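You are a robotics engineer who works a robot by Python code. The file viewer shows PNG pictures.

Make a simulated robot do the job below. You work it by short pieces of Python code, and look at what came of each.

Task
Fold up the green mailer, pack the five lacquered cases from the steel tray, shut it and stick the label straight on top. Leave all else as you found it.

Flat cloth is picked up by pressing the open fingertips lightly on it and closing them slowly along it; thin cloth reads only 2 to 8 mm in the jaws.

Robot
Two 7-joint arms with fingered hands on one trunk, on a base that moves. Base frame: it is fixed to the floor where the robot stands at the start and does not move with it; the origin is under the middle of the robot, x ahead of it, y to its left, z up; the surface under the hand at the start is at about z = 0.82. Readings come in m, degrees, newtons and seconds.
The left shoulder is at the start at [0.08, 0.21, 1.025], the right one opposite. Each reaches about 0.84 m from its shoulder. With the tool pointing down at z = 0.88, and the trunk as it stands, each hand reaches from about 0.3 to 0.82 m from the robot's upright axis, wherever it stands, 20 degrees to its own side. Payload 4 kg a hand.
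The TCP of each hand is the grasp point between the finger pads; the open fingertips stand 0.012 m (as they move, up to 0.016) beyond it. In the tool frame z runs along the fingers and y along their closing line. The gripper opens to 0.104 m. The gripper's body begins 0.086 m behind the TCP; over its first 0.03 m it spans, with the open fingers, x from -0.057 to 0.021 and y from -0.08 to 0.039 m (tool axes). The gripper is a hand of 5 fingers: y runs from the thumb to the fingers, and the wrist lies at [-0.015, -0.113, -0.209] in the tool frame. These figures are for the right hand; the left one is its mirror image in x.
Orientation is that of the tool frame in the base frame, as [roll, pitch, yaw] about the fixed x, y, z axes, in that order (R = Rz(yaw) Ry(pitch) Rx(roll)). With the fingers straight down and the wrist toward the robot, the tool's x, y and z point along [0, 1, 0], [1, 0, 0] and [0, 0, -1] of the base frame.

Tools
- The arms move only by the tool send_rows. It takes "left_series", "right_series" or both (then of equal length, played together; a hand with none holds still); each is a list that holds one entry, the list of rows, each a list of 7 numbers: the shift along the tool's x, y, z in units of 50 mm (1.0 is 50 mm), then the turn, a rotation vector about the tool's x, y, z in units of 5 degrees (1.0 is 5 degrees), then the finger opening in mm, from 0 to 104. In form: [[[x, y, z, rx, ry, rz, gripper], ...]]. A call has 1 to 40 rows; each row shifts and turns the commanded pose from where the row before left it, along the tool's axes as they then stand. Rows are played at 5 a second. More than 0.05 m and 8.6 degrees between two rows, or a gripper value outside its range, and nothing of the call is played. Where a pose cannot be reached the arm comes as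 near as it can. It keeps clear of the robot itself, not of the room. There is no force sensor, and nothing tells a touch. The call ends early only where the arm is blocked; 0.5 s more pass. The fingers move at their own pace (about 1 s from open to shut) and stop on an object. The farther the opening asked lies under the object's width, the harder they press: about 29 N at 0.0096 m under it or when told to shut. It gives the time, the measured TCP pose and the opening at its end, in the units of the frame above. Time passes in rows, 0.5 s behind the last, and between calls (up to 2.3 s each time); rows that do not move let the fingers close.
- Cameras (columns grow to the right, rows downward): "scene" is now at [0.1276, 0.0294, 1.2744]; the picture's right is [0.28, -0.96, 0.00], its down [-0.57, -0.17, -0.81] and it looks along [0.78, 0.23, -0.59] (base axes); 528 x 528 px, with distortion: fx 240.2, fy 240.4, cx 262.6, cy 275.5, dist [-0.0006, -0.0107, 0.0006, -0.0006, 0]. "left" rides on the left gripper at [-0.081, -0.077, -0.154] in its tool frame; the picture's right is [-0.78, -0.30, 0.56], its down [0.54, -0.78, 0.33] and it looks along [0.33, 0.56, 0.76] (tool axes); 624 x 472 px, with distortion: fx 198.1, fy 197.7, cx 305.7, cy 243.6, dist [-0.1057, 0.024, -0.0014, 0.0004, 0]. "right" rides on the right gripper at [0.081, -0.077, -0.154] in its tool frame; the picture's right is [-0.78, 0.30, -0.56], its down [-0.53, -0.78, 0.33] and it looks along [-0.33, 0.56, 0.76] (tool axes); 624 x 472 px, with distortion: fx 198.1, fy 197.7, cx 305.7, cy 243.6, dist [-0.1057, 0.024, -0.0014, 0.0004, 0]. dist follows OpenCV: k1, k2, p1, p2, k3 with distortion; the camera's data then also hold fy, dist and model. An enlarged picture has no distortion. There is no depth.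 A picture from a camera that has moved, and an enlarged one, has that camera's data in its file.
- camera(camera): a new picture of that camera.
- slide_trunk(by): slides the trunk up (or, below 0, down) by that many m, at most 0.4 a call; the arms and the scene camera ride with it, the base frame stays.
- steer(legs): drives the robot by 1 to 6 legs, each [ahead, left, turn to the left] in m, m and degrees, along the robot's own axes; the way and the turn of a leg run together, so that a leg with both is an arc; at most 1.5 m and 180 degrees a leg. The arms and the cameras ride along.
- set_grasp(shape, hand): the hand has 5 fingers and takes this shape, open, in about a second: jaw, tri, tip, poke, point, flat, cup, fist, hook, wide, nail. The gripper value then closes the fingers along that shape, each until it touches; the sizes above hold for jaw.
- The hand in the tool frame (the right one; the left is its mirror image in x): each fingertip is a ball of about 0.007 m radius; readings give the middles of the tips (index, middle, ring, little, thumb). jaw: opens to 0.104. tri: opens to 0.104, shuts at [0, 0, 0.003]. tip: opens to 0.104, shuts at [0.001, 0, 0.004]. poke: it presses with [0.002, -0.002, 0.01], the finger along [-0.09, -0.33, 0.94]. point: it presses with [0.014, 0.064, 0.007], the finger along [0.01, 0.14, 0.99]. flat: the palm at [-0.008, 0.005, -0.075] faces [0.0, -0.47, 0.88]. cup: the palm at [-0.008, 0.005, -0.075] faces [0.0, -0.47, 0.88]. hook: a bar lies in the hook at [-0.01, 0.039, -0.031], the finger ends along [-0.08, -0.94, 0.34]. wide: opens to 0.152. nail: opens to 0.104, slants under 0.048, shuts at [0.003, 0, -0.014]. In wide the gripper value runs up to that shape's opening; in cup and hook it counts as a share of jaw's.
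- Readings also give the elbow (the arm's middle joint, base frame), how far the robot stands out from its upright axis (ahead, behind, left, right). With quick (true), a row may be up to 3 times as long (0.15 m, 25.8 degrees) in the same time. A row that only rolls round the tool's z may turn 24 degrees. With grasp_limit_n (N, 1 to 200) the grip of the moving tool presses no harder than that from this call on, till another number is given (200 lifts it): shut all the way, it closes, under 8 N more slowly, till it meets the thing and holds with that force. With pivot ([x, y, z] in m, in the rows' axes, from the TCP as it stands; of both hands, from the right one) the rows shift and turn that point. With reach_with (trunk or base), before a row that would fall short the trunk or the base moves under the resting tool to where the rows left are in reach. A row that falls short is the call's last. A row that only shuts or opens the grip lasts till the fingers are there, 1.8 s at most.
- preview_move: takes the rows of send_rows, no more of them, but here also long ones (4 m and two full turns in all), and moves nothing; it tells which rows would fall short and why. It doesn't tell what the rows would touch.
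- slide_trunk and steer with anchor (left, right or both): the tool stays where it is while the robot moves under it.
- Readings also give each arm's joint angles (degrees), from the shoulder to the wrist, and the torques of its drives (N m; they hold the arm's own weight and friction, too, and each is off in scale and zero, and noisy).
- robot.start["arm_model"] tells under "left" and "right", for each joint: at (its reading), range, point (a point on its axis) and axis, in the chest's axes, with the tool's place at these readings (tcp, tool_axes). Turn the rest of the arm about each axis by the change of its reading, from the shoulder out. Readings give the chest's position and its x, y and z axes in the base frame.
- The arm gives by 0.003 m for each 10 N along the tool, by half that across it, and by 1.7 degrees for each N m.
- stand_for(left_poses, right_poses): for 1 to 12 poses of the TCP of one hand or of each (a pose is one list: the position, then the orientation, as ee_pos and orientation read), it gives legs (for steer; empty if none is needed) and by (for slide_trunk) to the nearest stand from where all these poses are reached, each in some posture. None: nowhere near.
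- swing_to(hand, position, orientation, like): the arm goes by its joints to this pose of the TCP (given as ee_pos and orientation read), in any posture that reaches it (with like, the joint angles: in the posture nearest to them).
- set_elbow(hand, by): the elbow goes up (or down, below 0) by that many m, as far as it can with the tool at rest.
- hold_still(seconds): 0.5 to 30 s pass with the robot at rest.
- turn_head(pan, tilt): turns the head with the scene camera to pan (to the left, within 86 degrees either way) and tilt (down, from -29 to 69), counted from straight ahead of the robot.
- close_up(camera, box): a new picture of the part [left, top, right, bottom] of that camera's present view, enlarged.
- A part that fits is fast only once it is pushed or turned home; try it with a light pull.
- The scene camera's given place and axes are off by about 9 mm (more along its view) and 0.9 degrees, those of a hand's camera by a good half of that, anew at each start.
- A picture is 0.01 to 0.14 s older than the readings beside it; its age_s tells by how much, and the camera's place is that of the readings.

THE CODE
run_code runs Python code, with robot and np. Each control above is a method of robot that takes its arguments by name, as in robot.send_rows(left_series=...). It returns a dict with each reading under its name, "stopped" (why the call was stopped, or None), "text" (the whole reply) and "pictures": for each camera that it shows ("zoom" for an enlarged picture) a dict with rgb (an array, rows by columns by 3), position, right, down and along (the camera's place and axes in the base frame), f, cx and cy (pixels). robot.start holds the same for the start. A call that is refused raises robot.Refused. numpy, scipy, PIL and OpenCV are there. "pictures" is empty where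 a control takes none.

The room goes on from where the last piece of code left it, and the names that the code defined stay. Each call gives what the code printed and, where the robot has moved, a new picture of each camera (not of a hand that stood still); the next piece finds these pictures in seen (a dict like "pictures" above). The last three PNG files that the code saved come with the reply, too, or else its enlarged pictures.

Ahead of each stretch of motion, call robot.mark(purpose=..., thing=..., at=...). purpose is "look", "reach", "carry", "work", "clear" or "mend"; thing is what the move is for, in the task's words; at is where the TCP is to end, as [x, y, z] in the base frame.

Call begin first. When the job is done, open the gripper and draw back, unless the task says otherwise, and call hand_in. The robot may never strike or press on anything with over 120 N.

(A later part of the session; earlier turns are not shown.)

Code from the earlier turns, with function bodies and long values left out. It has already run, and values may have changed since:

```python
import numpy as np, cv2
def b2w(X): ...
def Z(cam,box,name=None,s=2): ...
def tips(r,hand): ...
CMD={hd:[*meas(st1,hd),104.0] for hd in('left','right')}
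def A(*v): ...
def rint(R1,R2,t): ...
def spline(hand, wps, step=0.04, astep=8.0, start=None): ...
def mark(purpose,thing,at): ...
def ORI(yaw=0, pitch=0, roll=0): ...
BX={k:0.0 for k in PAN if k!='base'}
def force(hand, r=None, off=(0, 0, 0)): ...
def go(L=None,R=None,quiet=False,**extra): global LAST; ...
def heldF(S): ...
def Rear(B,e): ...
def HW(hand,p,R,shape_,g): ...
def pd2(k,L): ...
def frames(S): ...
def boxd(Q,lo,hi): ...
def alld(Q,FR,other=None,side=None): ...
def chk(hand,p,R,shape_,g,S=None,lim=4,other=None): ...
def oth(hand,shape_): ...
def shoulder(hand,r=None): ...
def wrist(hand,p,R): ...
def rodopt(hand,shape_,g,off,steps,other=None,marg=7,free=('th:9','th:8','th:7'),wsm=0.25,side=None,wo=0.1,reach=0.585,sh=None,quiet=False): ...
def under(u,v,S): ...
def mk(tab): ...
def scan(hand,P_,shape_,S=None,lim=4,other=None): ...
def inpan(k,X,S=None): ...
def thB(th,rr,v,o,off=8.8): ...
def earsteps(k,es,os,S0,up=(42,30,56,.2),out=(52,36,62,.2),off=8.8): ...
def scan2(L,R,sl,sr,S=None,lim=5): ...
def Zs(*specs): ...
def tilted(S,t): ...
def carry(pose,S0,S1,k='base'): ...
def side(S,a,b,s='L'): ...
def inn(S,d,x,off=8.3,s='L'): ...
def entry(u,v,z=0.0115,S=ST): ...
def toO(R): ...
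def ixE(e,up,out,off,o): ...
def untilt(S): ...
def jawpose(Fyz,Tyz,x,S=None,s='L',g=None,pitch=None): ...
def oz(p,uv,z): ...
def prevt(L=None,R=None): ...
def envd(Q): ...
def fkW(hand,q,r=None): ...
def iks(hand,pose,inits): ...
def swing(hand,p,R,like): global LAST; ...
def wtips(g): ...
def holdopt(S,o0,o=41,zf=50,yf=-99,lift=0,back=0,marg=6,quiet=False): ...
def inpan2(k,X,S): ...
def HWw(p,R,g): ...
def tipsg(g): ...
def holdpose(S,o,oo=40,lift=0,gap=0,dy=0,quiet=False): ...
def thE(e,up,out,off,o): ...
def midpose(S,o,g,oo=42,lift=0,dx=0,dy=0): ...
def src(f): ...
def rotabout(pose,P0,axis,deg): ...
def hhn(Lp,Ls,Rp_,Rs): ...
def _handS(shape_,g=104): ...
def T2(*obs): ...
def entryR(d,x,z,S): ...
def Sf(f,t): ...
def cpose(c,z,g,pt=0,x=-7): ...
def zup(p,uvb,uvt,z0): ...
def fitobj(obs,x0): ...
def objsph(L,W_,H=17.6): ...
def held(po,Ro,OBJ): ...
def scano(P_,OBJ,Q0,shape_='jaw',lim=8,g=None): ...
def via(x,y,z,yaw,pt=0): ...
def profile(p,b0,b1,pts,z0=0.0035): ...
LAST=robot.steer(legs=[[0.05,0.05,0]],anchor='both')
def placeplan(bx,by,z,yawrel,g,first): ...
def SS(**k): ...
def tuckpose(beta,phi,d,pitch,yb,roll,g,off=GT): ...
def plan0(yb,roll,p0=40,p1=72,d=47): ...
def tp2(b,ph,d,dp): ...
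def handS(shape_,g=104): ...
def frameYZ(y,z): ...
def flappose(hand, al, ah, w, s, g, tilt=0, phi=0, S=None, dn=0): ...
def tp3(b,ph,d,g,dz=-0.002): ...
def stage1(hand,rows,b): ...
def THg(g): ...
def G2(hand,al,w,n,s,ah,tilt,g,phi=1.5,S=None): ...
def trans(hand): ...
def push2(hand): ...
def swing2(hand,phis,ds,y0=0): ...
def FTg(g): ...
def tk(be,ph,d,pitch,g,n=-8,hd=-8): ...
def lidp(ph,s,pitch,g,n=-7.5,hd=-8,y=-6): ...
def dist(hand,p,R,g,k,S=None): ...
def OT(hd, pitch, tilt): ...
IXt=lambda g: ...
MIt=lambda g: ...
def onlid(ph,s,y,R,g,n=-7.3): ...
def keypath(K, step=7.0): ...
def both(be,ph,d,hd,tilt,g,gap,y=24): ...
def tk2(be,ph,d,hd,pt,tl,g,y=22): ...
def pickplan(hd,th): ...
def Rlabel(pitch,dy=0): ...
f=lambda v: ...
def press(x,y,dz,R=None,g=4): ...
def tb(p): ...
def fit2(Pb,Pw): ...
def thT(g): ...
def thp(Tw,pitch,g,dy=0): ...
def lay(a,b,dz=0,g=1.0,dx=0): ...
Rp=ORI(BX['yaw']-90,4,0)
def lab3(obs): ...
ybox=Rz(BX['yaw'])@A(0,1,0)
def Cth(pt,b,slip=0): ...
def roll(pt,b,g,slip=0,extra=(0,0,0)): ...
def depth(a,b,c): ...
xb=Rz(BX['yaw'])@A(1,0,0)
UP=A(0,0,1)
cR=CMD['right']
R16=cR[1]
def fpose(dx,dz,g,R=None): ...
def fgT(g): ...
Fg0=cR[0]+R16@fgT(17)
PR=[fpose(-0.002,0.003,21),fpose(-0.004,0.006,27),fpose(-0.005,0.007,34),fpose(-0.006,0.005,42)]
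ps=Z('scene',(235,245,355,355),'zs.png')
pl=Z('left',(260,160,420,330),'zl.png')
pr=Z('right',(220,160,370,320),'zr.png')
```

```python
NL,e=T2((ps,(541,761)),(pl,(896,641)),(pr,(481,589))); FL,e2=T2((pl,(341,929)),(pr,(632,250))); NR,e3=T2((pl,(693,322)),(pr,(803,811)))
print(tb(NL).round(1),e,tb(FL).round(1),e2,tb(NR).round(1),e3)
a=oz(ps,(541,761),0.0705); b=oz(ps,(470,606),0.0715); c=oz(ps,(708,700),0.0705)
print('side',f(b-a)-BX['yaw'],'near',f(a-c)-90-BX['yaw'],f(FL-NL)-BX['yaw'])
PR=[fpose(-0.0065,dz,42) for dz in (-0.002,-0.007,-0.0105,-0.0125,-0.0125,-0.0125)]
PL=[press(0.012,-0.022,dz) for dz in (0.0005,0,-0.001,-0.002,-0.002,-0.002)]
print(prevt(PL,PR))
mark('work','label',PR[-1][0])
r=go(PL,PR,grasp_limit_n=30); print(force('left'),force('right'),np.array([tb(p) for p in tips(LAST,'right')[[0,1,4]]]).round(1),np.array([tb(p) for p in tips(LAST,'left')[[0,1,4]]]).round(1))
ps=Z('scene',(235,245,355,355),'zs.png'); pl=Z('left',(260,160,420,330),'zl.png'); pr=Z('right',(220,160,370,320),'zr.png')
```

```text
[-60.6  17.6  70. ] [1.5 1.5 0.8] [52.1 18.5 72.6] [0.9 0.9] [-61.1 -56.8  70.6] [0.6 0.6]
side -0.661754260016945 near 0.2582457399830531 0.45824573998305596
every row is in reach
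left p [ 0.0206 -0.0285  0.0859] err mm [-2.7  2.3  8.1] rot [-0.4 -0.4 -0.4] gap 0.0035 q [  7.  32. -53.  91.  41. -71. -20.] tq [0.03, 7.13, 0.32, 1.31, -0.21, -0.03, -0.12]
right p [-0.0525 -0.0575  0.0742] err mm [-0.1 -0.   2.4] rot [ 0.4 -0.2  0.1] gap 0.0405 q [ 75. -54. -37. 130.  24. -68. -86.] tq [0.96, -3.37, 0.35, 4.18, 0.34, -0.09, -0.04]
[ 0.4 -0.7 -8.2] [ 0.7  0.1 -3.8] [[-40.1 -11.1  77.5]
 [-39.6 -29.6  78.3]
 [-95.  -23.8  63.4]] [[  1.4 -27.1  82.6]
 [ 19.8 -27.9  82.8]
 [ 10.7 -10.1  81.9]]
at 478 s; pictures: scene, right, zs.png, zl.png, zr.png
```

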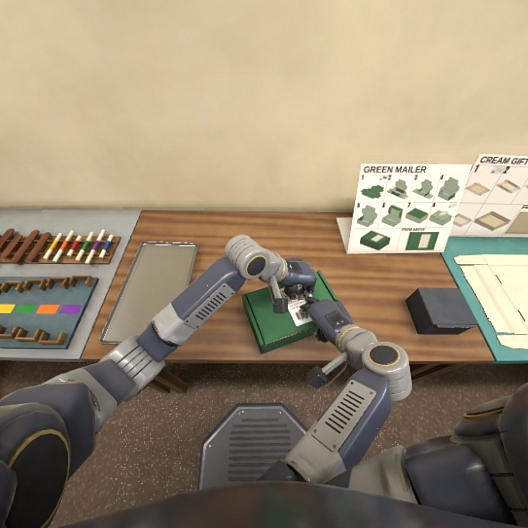

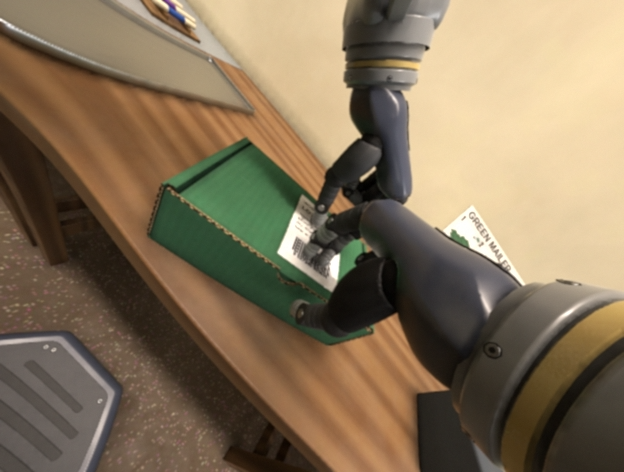

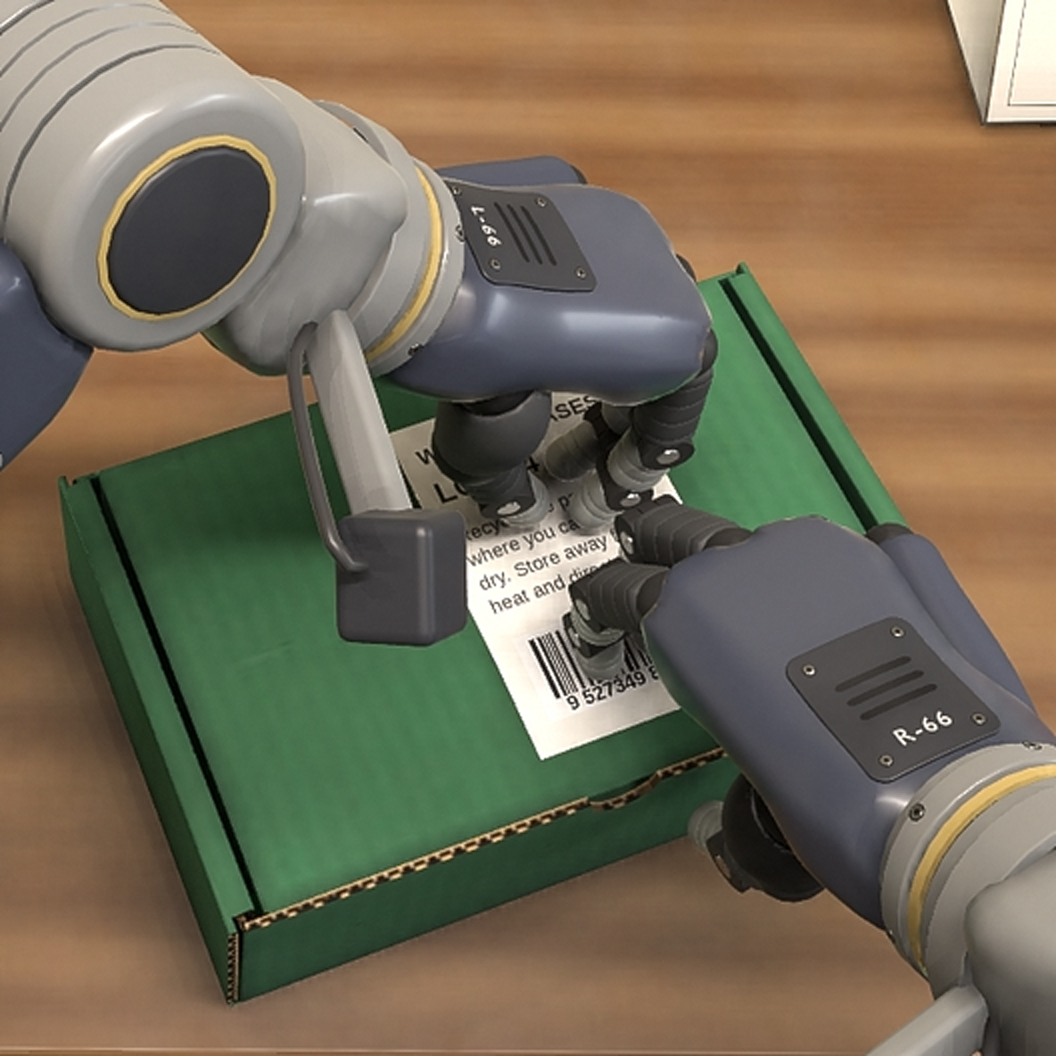

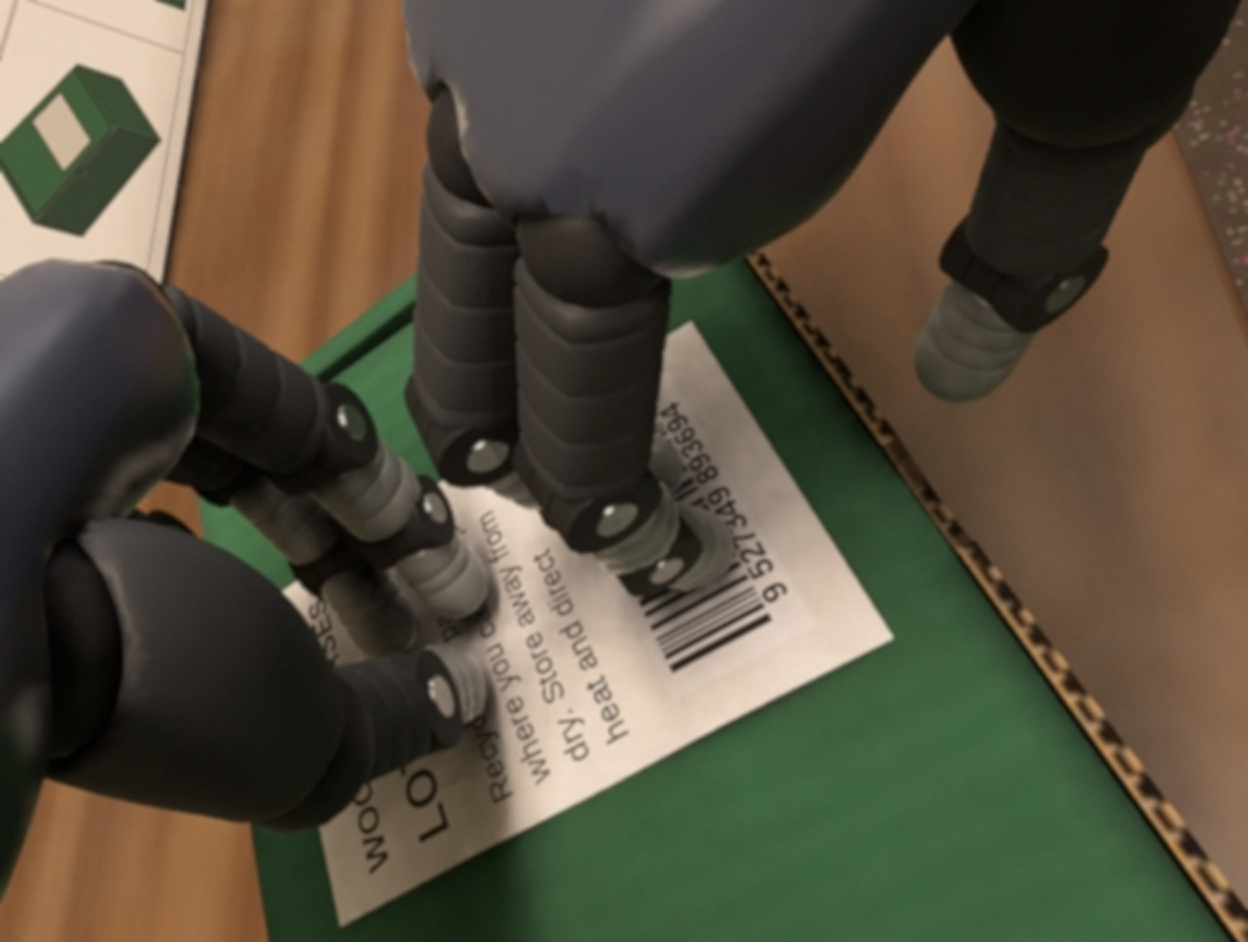

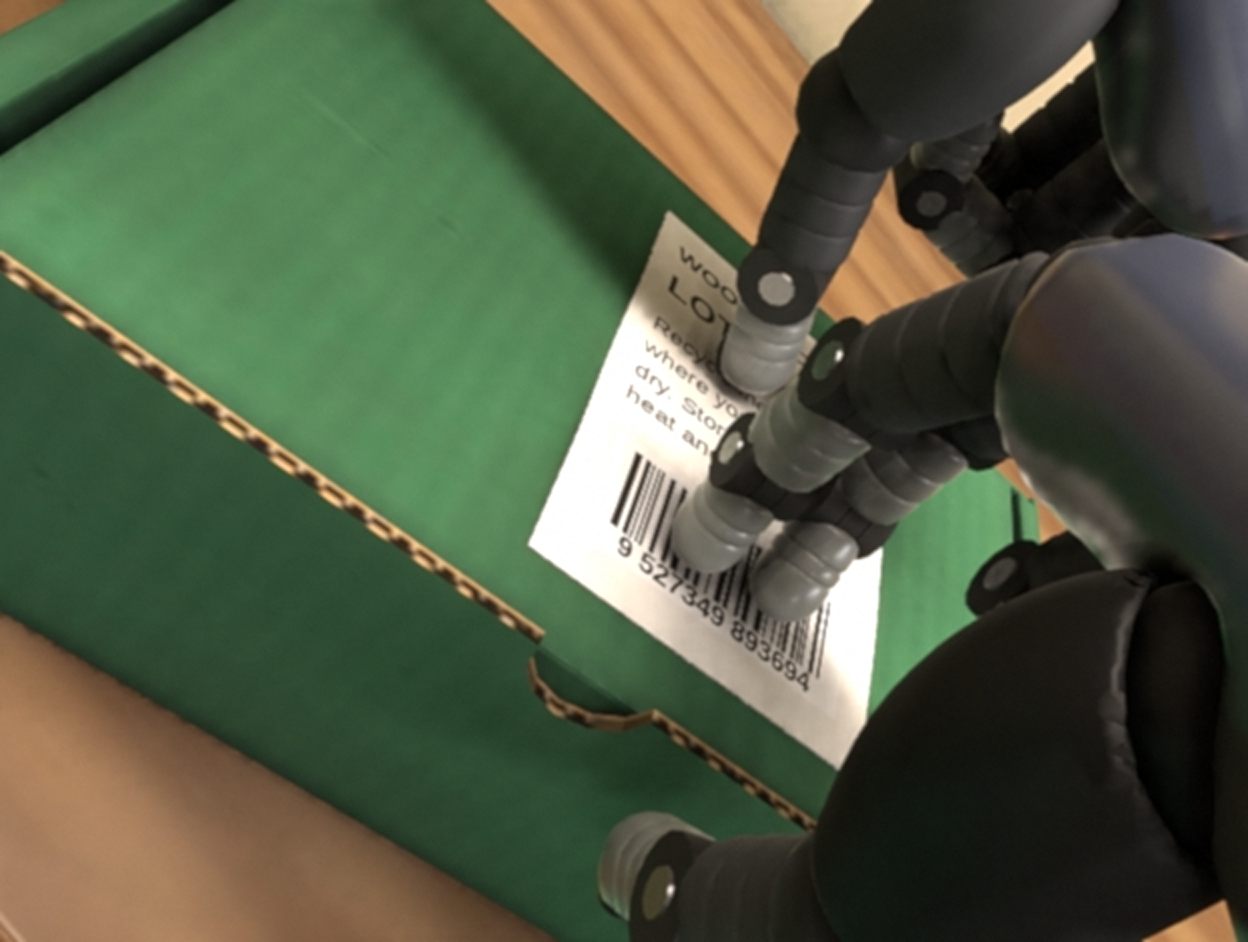

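```python
PR=[fpose(-0.0065,dz,42) for dz in (-0.0145,-0.0165,-0.0165)]
PL=[press(0.012,-0.022,dz) for dz in (-0.004,-0.0055,-0.0055)]
mark('work','label',PR[-1][0])
r=go(PL,PR); print(force('left'),force('right'),np.array([tb(p) for p in tips(LAST,'right')[[0,1,4]]]).round(1),np.array([tb(p) for p in tips(LAST,'left')[[0,1,4]]]).round(1))
ps=Z('scene',(235,245,355,355),'zs.png'); pr=Z('right',(220,160,370,320),'zr.png')
```

```text
left p [ 0.0221 -0.0293  0.0846] err mm [-1.2  1.5 10.3] rot [-0.5 -0.5 -0.2] gap 0.004 q [  7.  33. -53.  91.  41. -70. -20.] tq [-0.51, 5.17, -0.64, -0.16, -0.25, -0.6, -0.09]
right p [-0.0528 -0.0561  0.0734] err mm [-0.4  1.3  5.6] rot [ 0.5 -0.7  0. ] gap 0.042 q [ 75. -54. -36. 130.  25. -68. -86.] tq [0.14, -3.12, 1.53, 1.82, -0.69, -0.1, -0.2]
[ -0.3  -1.4 -12.9] [  2.4   0.5 -11.6] [[-39.9  -9.7  76.9]
 [-39.5 -28.2  77.7]
 [-94.7 -22.4  62.4]] [[  2.6 -28.4  81.3]
 [ 21.  -29.2  81.5]
 [ 11.6 -10.2  80.5]]
at 479 s; pictures: scene, zs.png, zr.png
```

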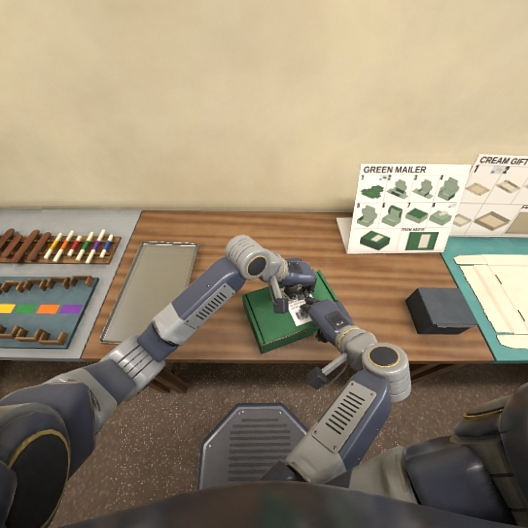

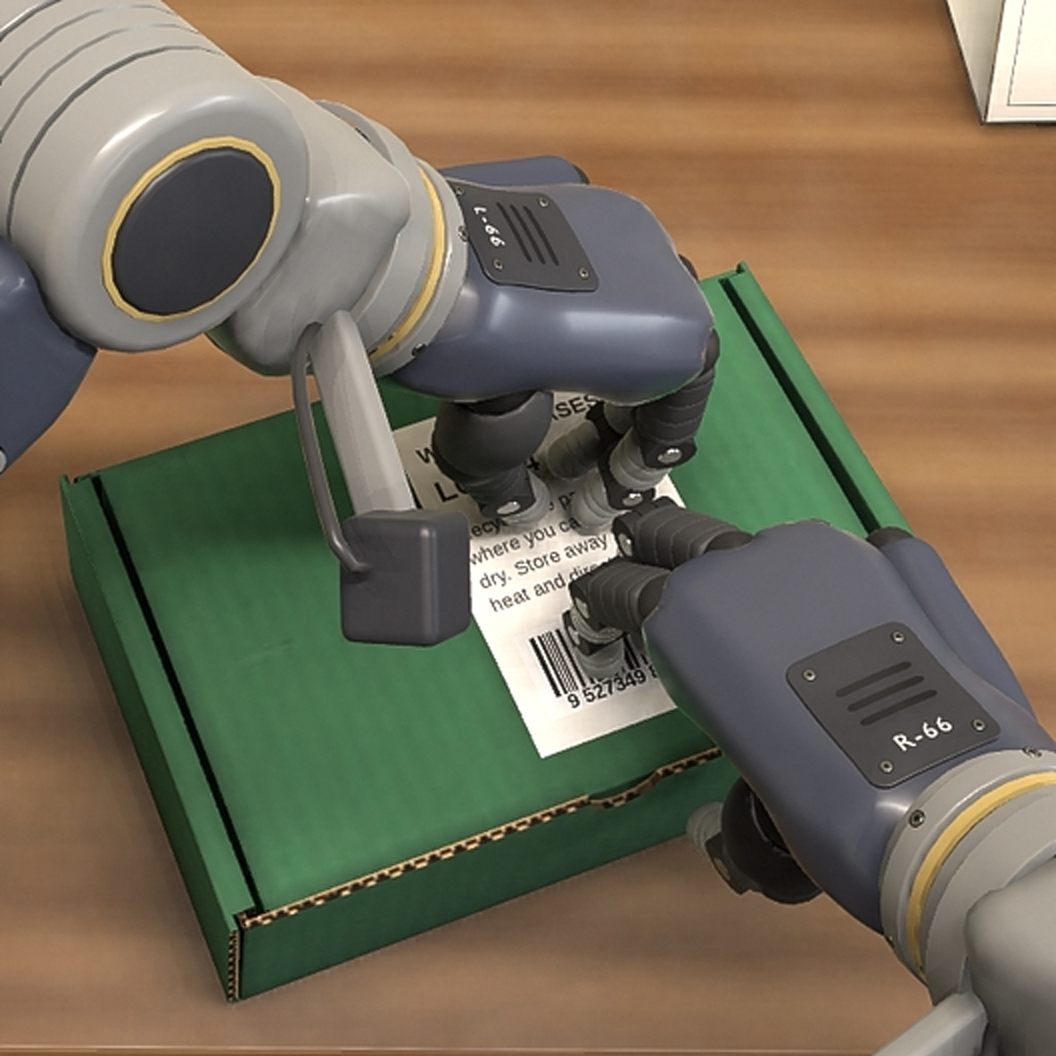

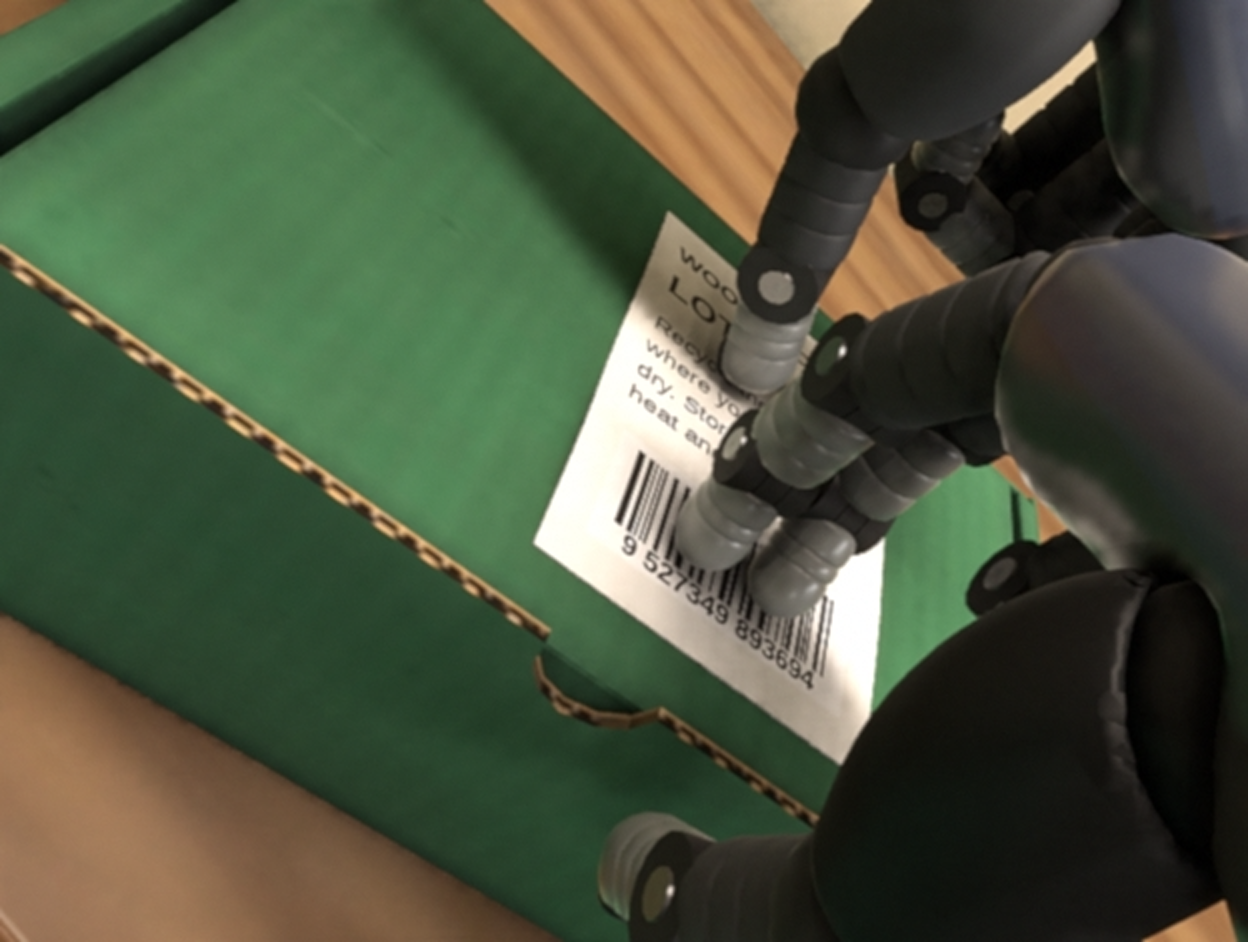

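```python
def fp(dx,dy,dz): 
    p,R,g=fpose(dx,dz,42); return (p+ybox*dy,R,g)
def dabR(a,b): 
    m=((a[0]+b[0])/2,(a[1]+b[1])/2)
    return [fp(*a,-0.009),fp(*a,-0.003),fp(*m,0.0),fp(*b,-0.003),fp(*b,-0.0095),fp(*b,-0.016),fp(*b,-0.016),fp(*b,-0.016)]
Rq=ORI(BX['yaw']-90,1.3,0)
def dabL(a,b):
    (xa,ya,Ra,ga),(xb_,yb,Rb,gb)=a,b
    return [press(xa,ya,0.004,Ra,ga),press(xa,ya,0.011,Ra,ga),press((xa+xb_)/2,(ya+yb)/2,0.014,rint(Ra,Rb,0.5),gb),press(xb_,yb,0.011,Rb,gb),press(xb_,yb,0.004,Rb,gb)]+[press(xb_,yb,-0.0045,Rb,gb)]*3
L0=(0.012,-0.022,Rp,4); L1=(0.035,-0.0235,Rp,4); L2=(0.037,-0.0235,Rq,42); L3=(-0.003,-0.0235,Rq,42)
R0_=(-0.0065,0); R1_=(-0.015,0.018); R2_=(-0.015,-0.021)
PL=dabL(L0,L1); PR=dabR(R0_,R1_)
print(prevt(PL+dabL(L1,L2),PR+dabR(R1_,R2_))); scan2(PL+dabL(L1,L2),PR+dabR(R1_,R2_),'tri','tri',lim=-9)
mark('work','label',PL[-1][0])
r=go(PL,PR); print(force('left'),force('right'),np.array([tb(p) for p in tips(LAST,'right')[[0,1,4]]]).round(1),np.array([tb(p) for p in tips(LAST,'left')[[0,1,4]]]).round(1))
ps=Z('scene',(235,245,355,355),'zs.png'); pr=Z('right',(220,160,400,340),'zr.png')
```

```text
every row is in reach
0 L [ 0.023 -0.031  0.084]  | R [-0.052 -0.057  0.075]  | hh 22
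1 L [ 0.023 -0.031  0.091]  | R [-0.052 -0.057  0.081]  | hh 22
left p [ 0.0435 -0.0222  0.0843] err mm [-2.1  2.4  8.5] rot [-0.6 -0.2 -0.2] gap 0.004 q [  7.  35. -51.  87.  44. -70. -23.] tq [-0.19, 7.25, 0.05, 0.96, -0.4, 0.02, -0.12]
right p [-0.0675 -0.0405  0.0728] err mm [-1.1  2.9  4.5] rot [ 0.5 -0.4  0.1] gap 0.042 q [ 74. -60. -34. 131.  26. -65. -92.] tq [0.62, -3.68, 1.18, 3.37, -0.03, -0.01, -0.16]
[ 1.2 -1.6 -9.8] [ 1.2 -0.3 -6.8] [[ -48.1   10.2   76.1]
 [ -48.1   -8.5   77. ]
 [-103.4   -2.7   61.9]] [[ 25.1 -28.8  81.1]
 [ 43.5 -29.6  81.1]
 [ 34.1 -11.7  80.6]]
at 482 s; pictures: scene, right, left, zs.png, zr.png
```

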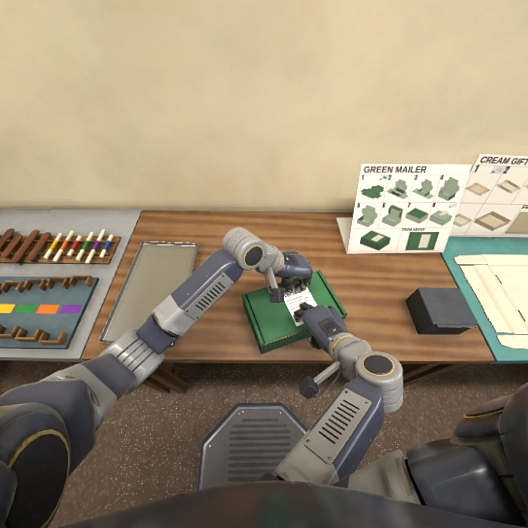

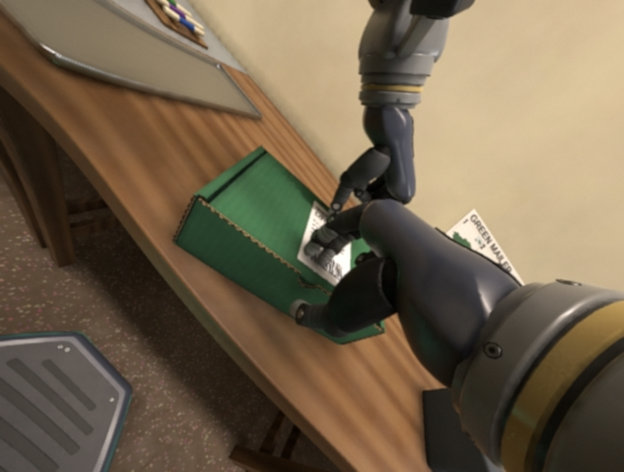

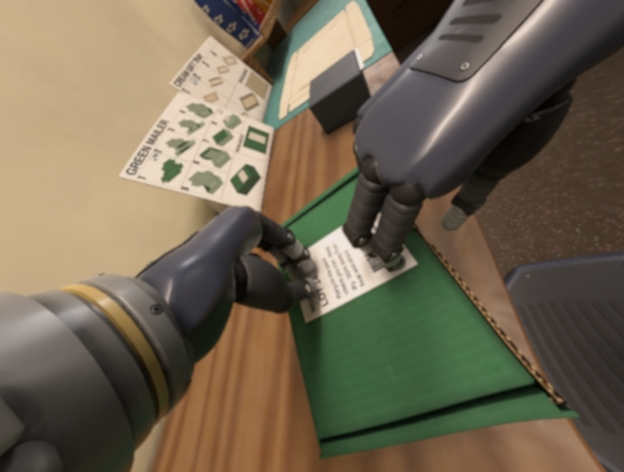

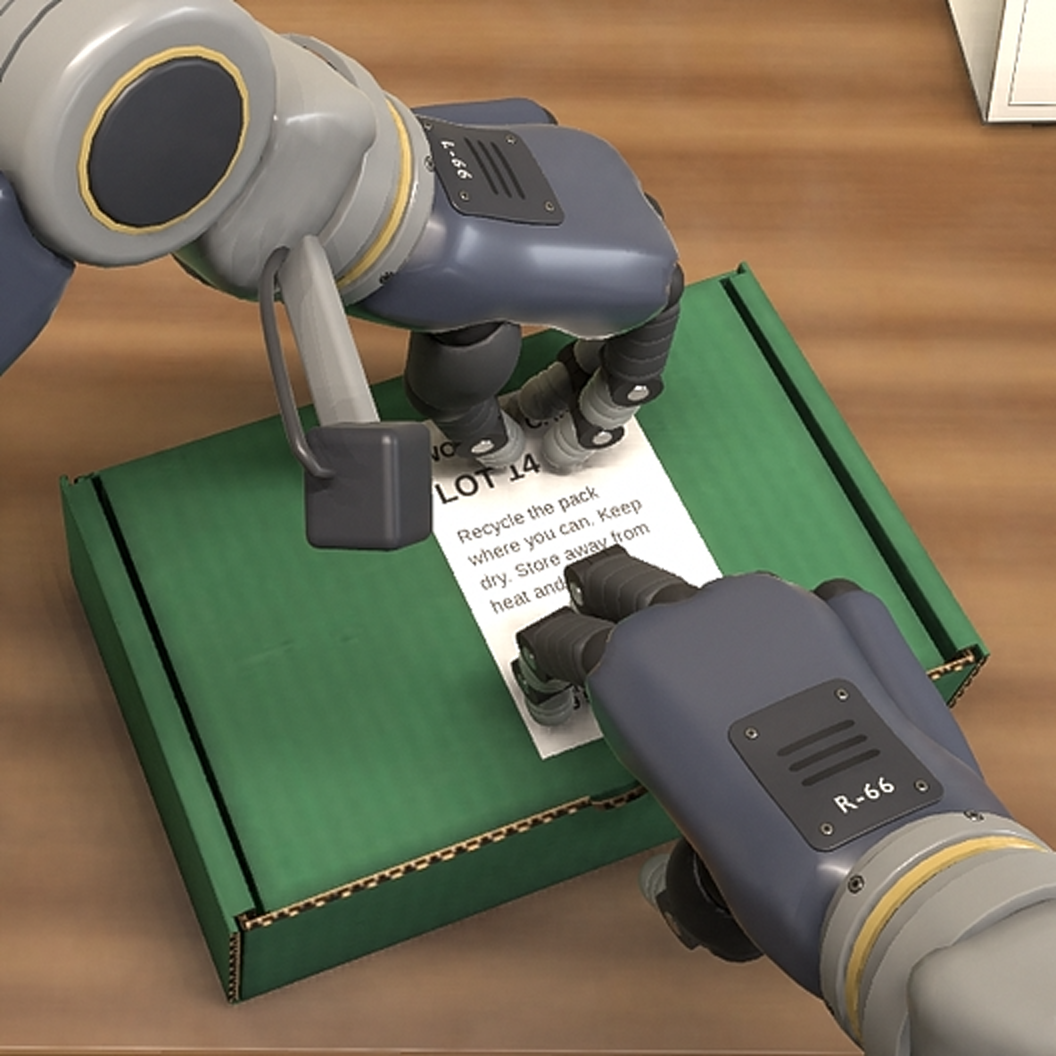

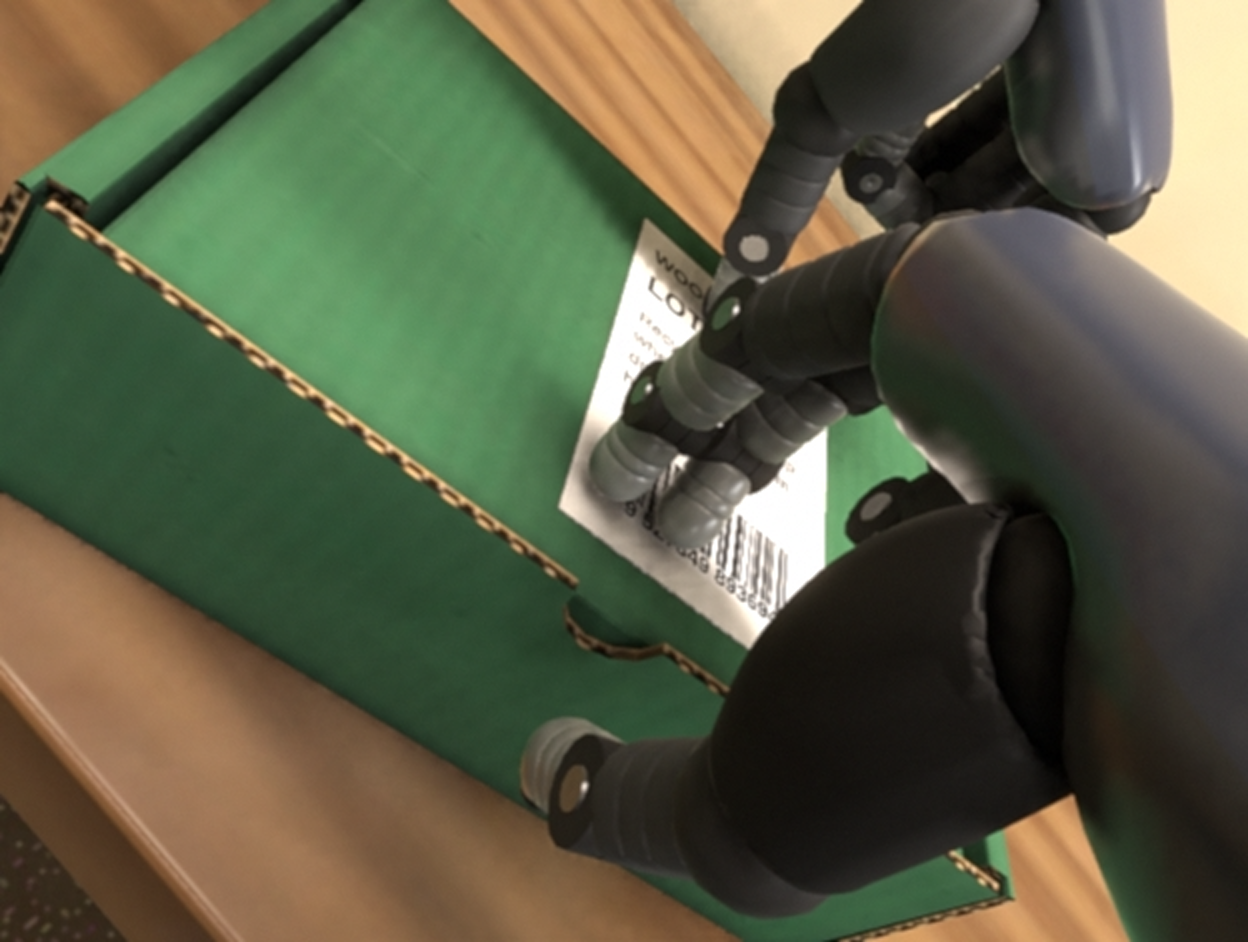

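```python
PL=dabL(L1,L2); PR=dabR(R1_,(-0.015,-0.022))[:-3]+[fp(-0.015,-0.022,-0.0172)]*3
mark('work','label',PL[-1][0])
r=go(PL,PR); print(force('left'),force('right'),np.array([tb(p) for p in tips(LAST,'right')[[0,1,4]]]).round(1),np.array([tb(p) for p in tips(LAST,'left')[[0,1,4]]]).round(1))
ps=Z('scene',(235,245,355,355),'zs.png'); pr=Z('right',(220,160,400,340),'zr.png')
cR=CMD['right']; Rend=ORI(8,28,0); pend=A(-0.02,-0.21,0.20)
PR=spline('right',[(cR[0]+UP*0.022,cR[1],42),(cR[0]+A(0.003,-0.035,0.07),rint(cR[1],Rend,0.4),60),(pend,Rend,80)],step=0.025)
PL=[tuple(CMD['left'])]+dabL(L2,L3)
print(len(PR),len(PL),prevt(PL,PR)); scan2(PL,PR,'tri','tri',lim=-9)
```

```text
left p [ 0.0459 -0.0221  0.0845] err mm [-1.6  1.9  8.5] rot [-0.2 -0.2 -0.3] gap 0.0413 q [  5.  37. -51.  85.  43. -72. -21.] tq [-0.17, 7.94, 0.35, 0.46, -0.35, -0.08, -0.06]
right p [-0.0553 -0.0796  0.0733] err mm [-2.2  1.5  6.2] rot [ 0.4 -0.6  0. ] gap 0.0422 q [ 77. -49. -34. 130.  28. -73. -85.] tq [0.79, -2.51, 1.44, 2.77, -0.52, -0.07, -0.17]
[  1.   -1.2 -10.1] [ 1.3 -0.3 -9.3] [[ -50.7  -32.3   77. ]
 [ -49.6  -49.5   77.6]
 [-104.9  -43.7   62.3]] [[ 28.4 -48.6  81.8]
 [ 45.4 -48.5  81.3]
 [ 36.8   7.7  80.8]]
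8 9 every row is in reach
at 484 s; pictures: scene, right, left, zs.png, zr.png
```

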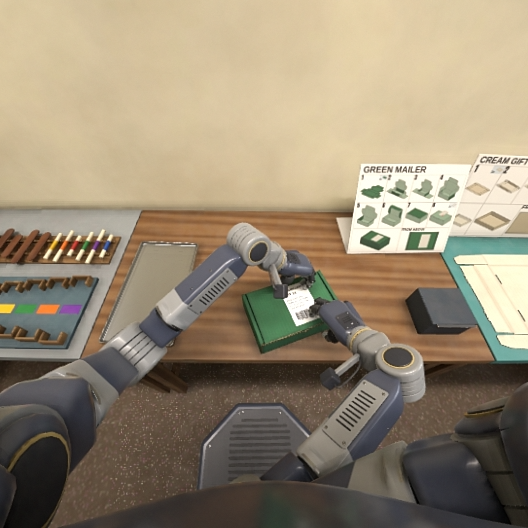

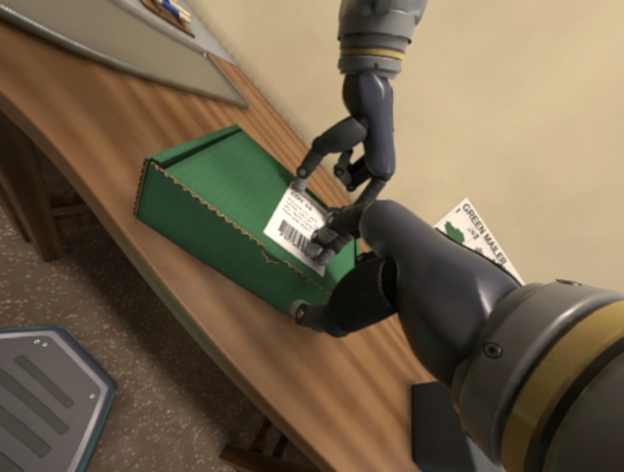

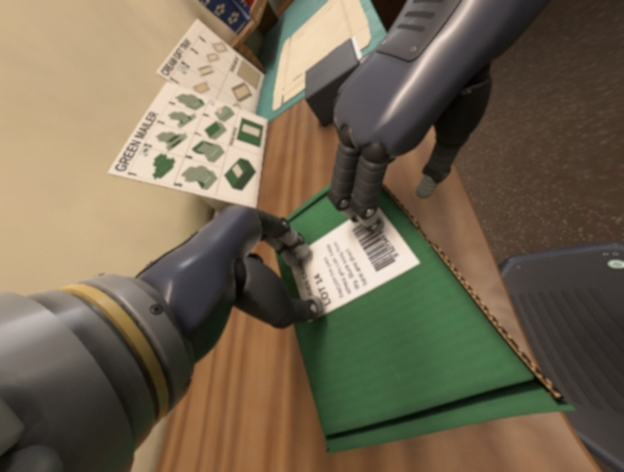

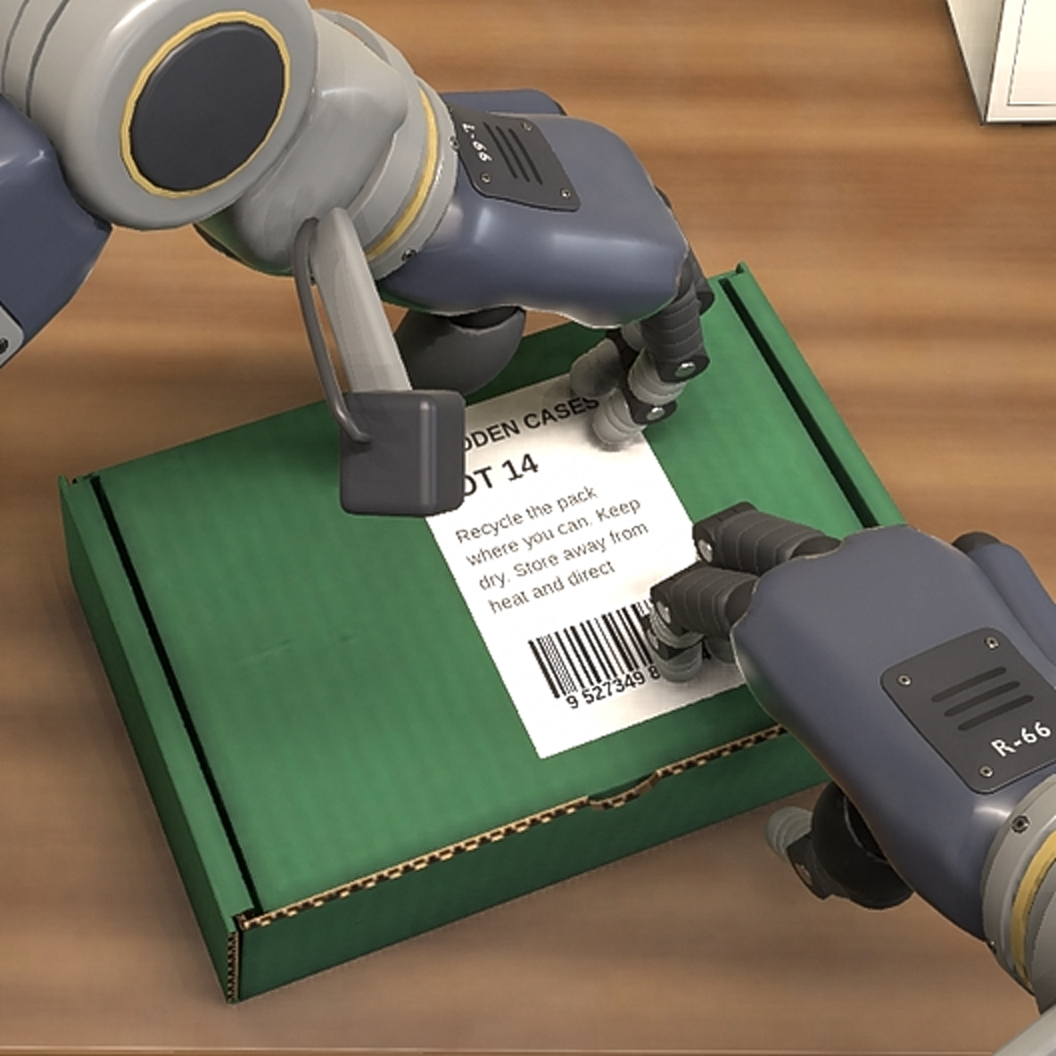

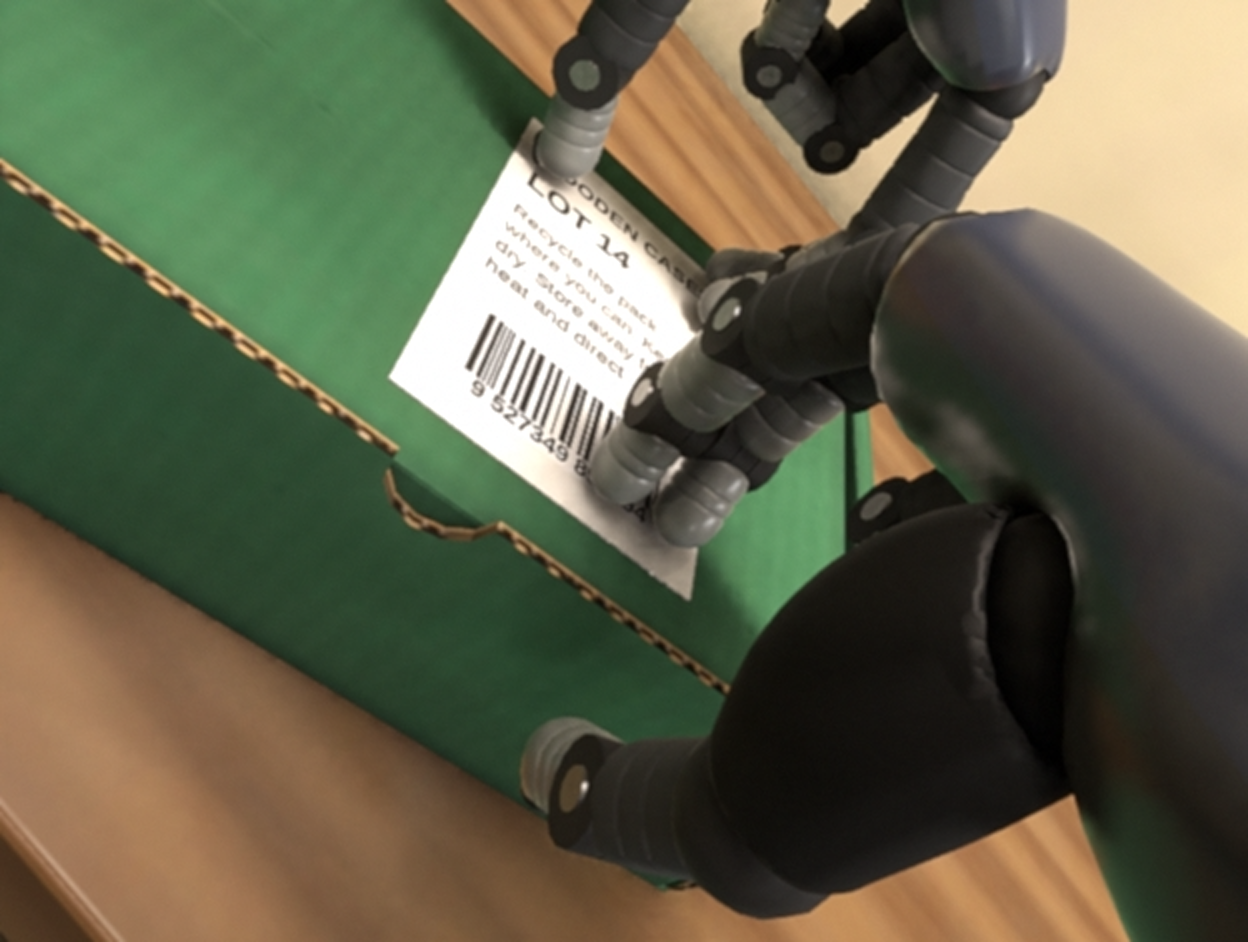

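```python
mark('work','label',PL[-1][0])
r=go(PL,PR); print(force('left'),np.array([tb(p) for p in tips(LAST,'left')[[0,1,4]]]).round(1),b2w(np.array(LAST['right_elbow'])).round(3))
ps=Z('scene',(235,245,355,355),'zs.png')
cL=CMD['left']; RendL=ORI(-42,18,0); pendL=A(0.02,0.19,0.21)
PL=spline('left',[(cL[0]+UP*0.025,cL[1],44),(cL[0]+A(0.002,0.05,0.085),rint(cL[1],RendL,0.3),62),(pendL,RendL,80)],step=0.03)
print(len(PL),prevt(PL)); scan2(PL,None,'tri','tri',lim=5)
```

```text
left p [ 0.0077 -0.0352  0.0829] err mm [-2.1  2.2  7.8] rot [-0.3 -0.1 -0.1] gap 0.0422 q [  5.  34. -54.  92.  39. -73. -15.] tq [0.02, 7.56, 0.7, 1.53, -0.18, 0.21, -0.1]
right p [-0.022  -0.2092  0.2013] err mm [-2.   0.8  1.3] rot [0.2 0.2 0.2] gap 0.0817 q [ 89. -11. -39. 137.  46. -87. -45.] tq [0.79, 1.79, 1.63, 4.93, 0.72, 0.86, -0.04]
[ 0.8 -1.2 -7.3] [[-12.  -48.3  80.3]
 [  5.  -48.1  79.8]
 [ -3.8   8.1  79.2]] [-0.338 -0.066  0.131]
10 every row is in reach
at 486 s; pictures: scene, right, left, zs.png
```

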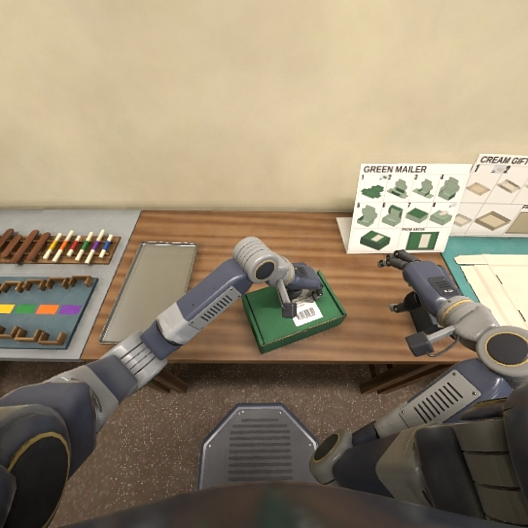

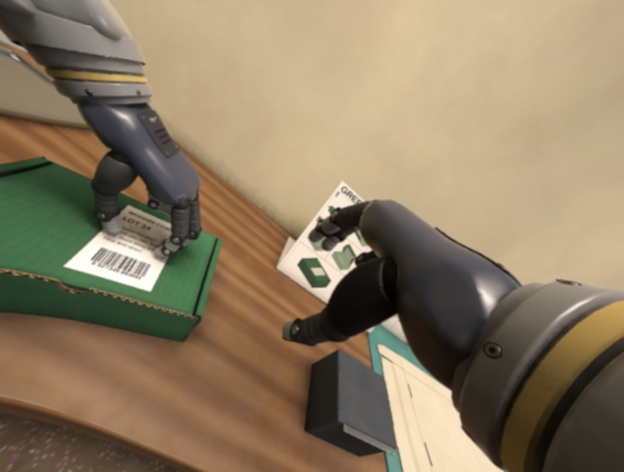

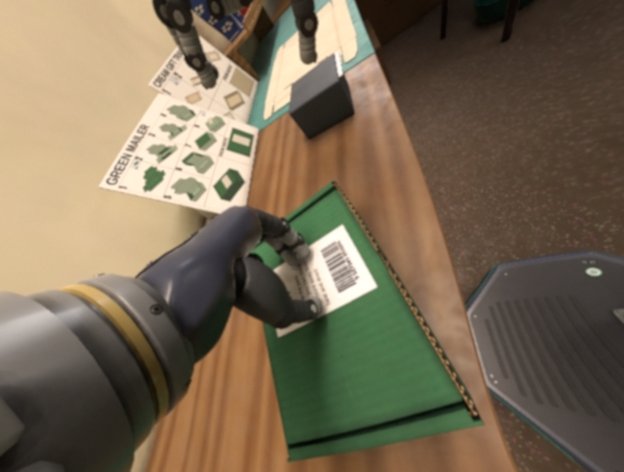

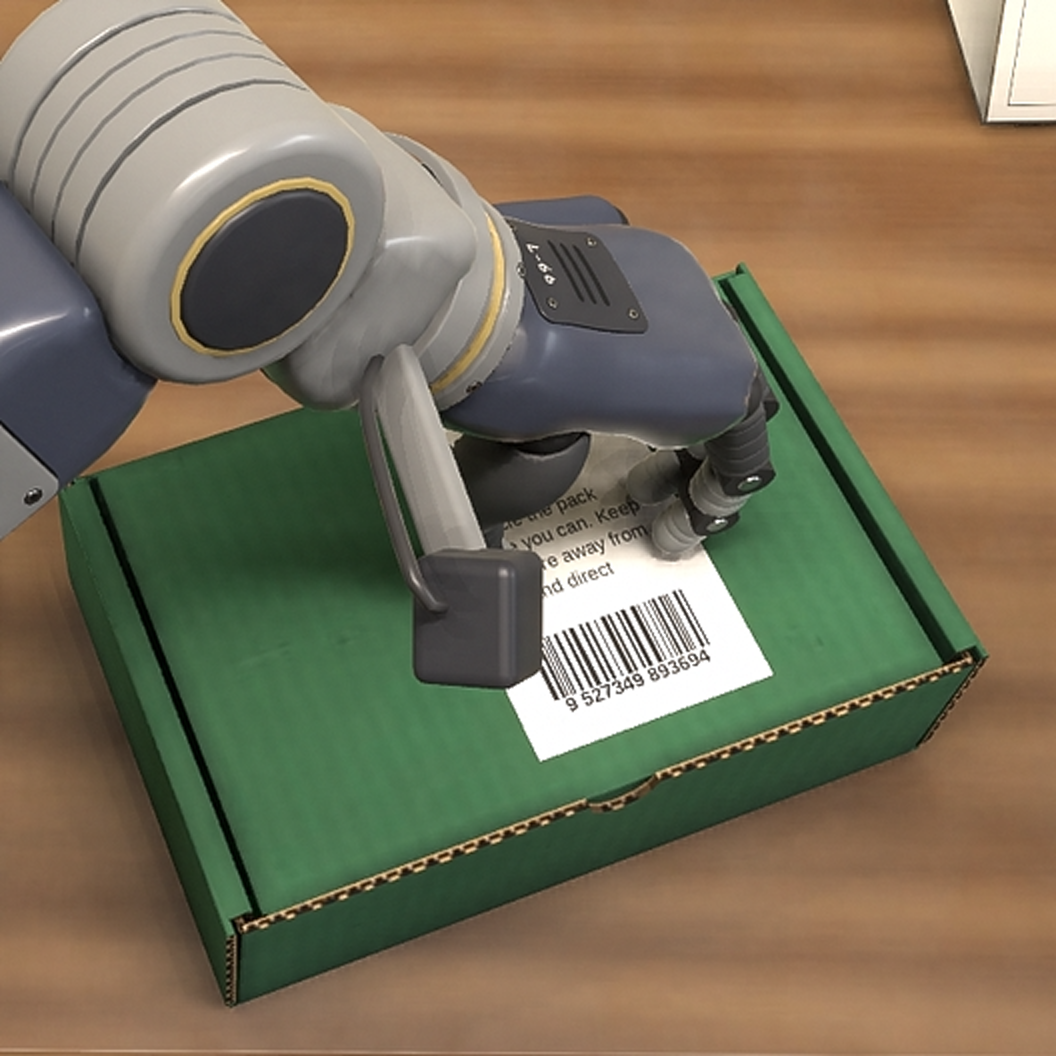

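```python
mark('clear','green mailer',pendL)
r=go(PL)
ps=Z('scene',(235,255,355,375),'zs.png'); p2=Z('scene',(340,155,480,265),'sheet.png'); pr=Z('right',(0,130,240,360),'zr.png')
```

```text
left p [0.0182 0.194  0.2112] err mm [-1.8  4.   1.2] rot [-0.6 -0.2  0.1] gap 0.0805 q [ 43.  17. -36. 127.  46. -91. -23.] tq [-0.42, 5.32, -0.17, 2.37, 0.25, 0.92, 0.01]
at 488 s; pictures: scene, left, zs.png, sheet.png, zr.png
```

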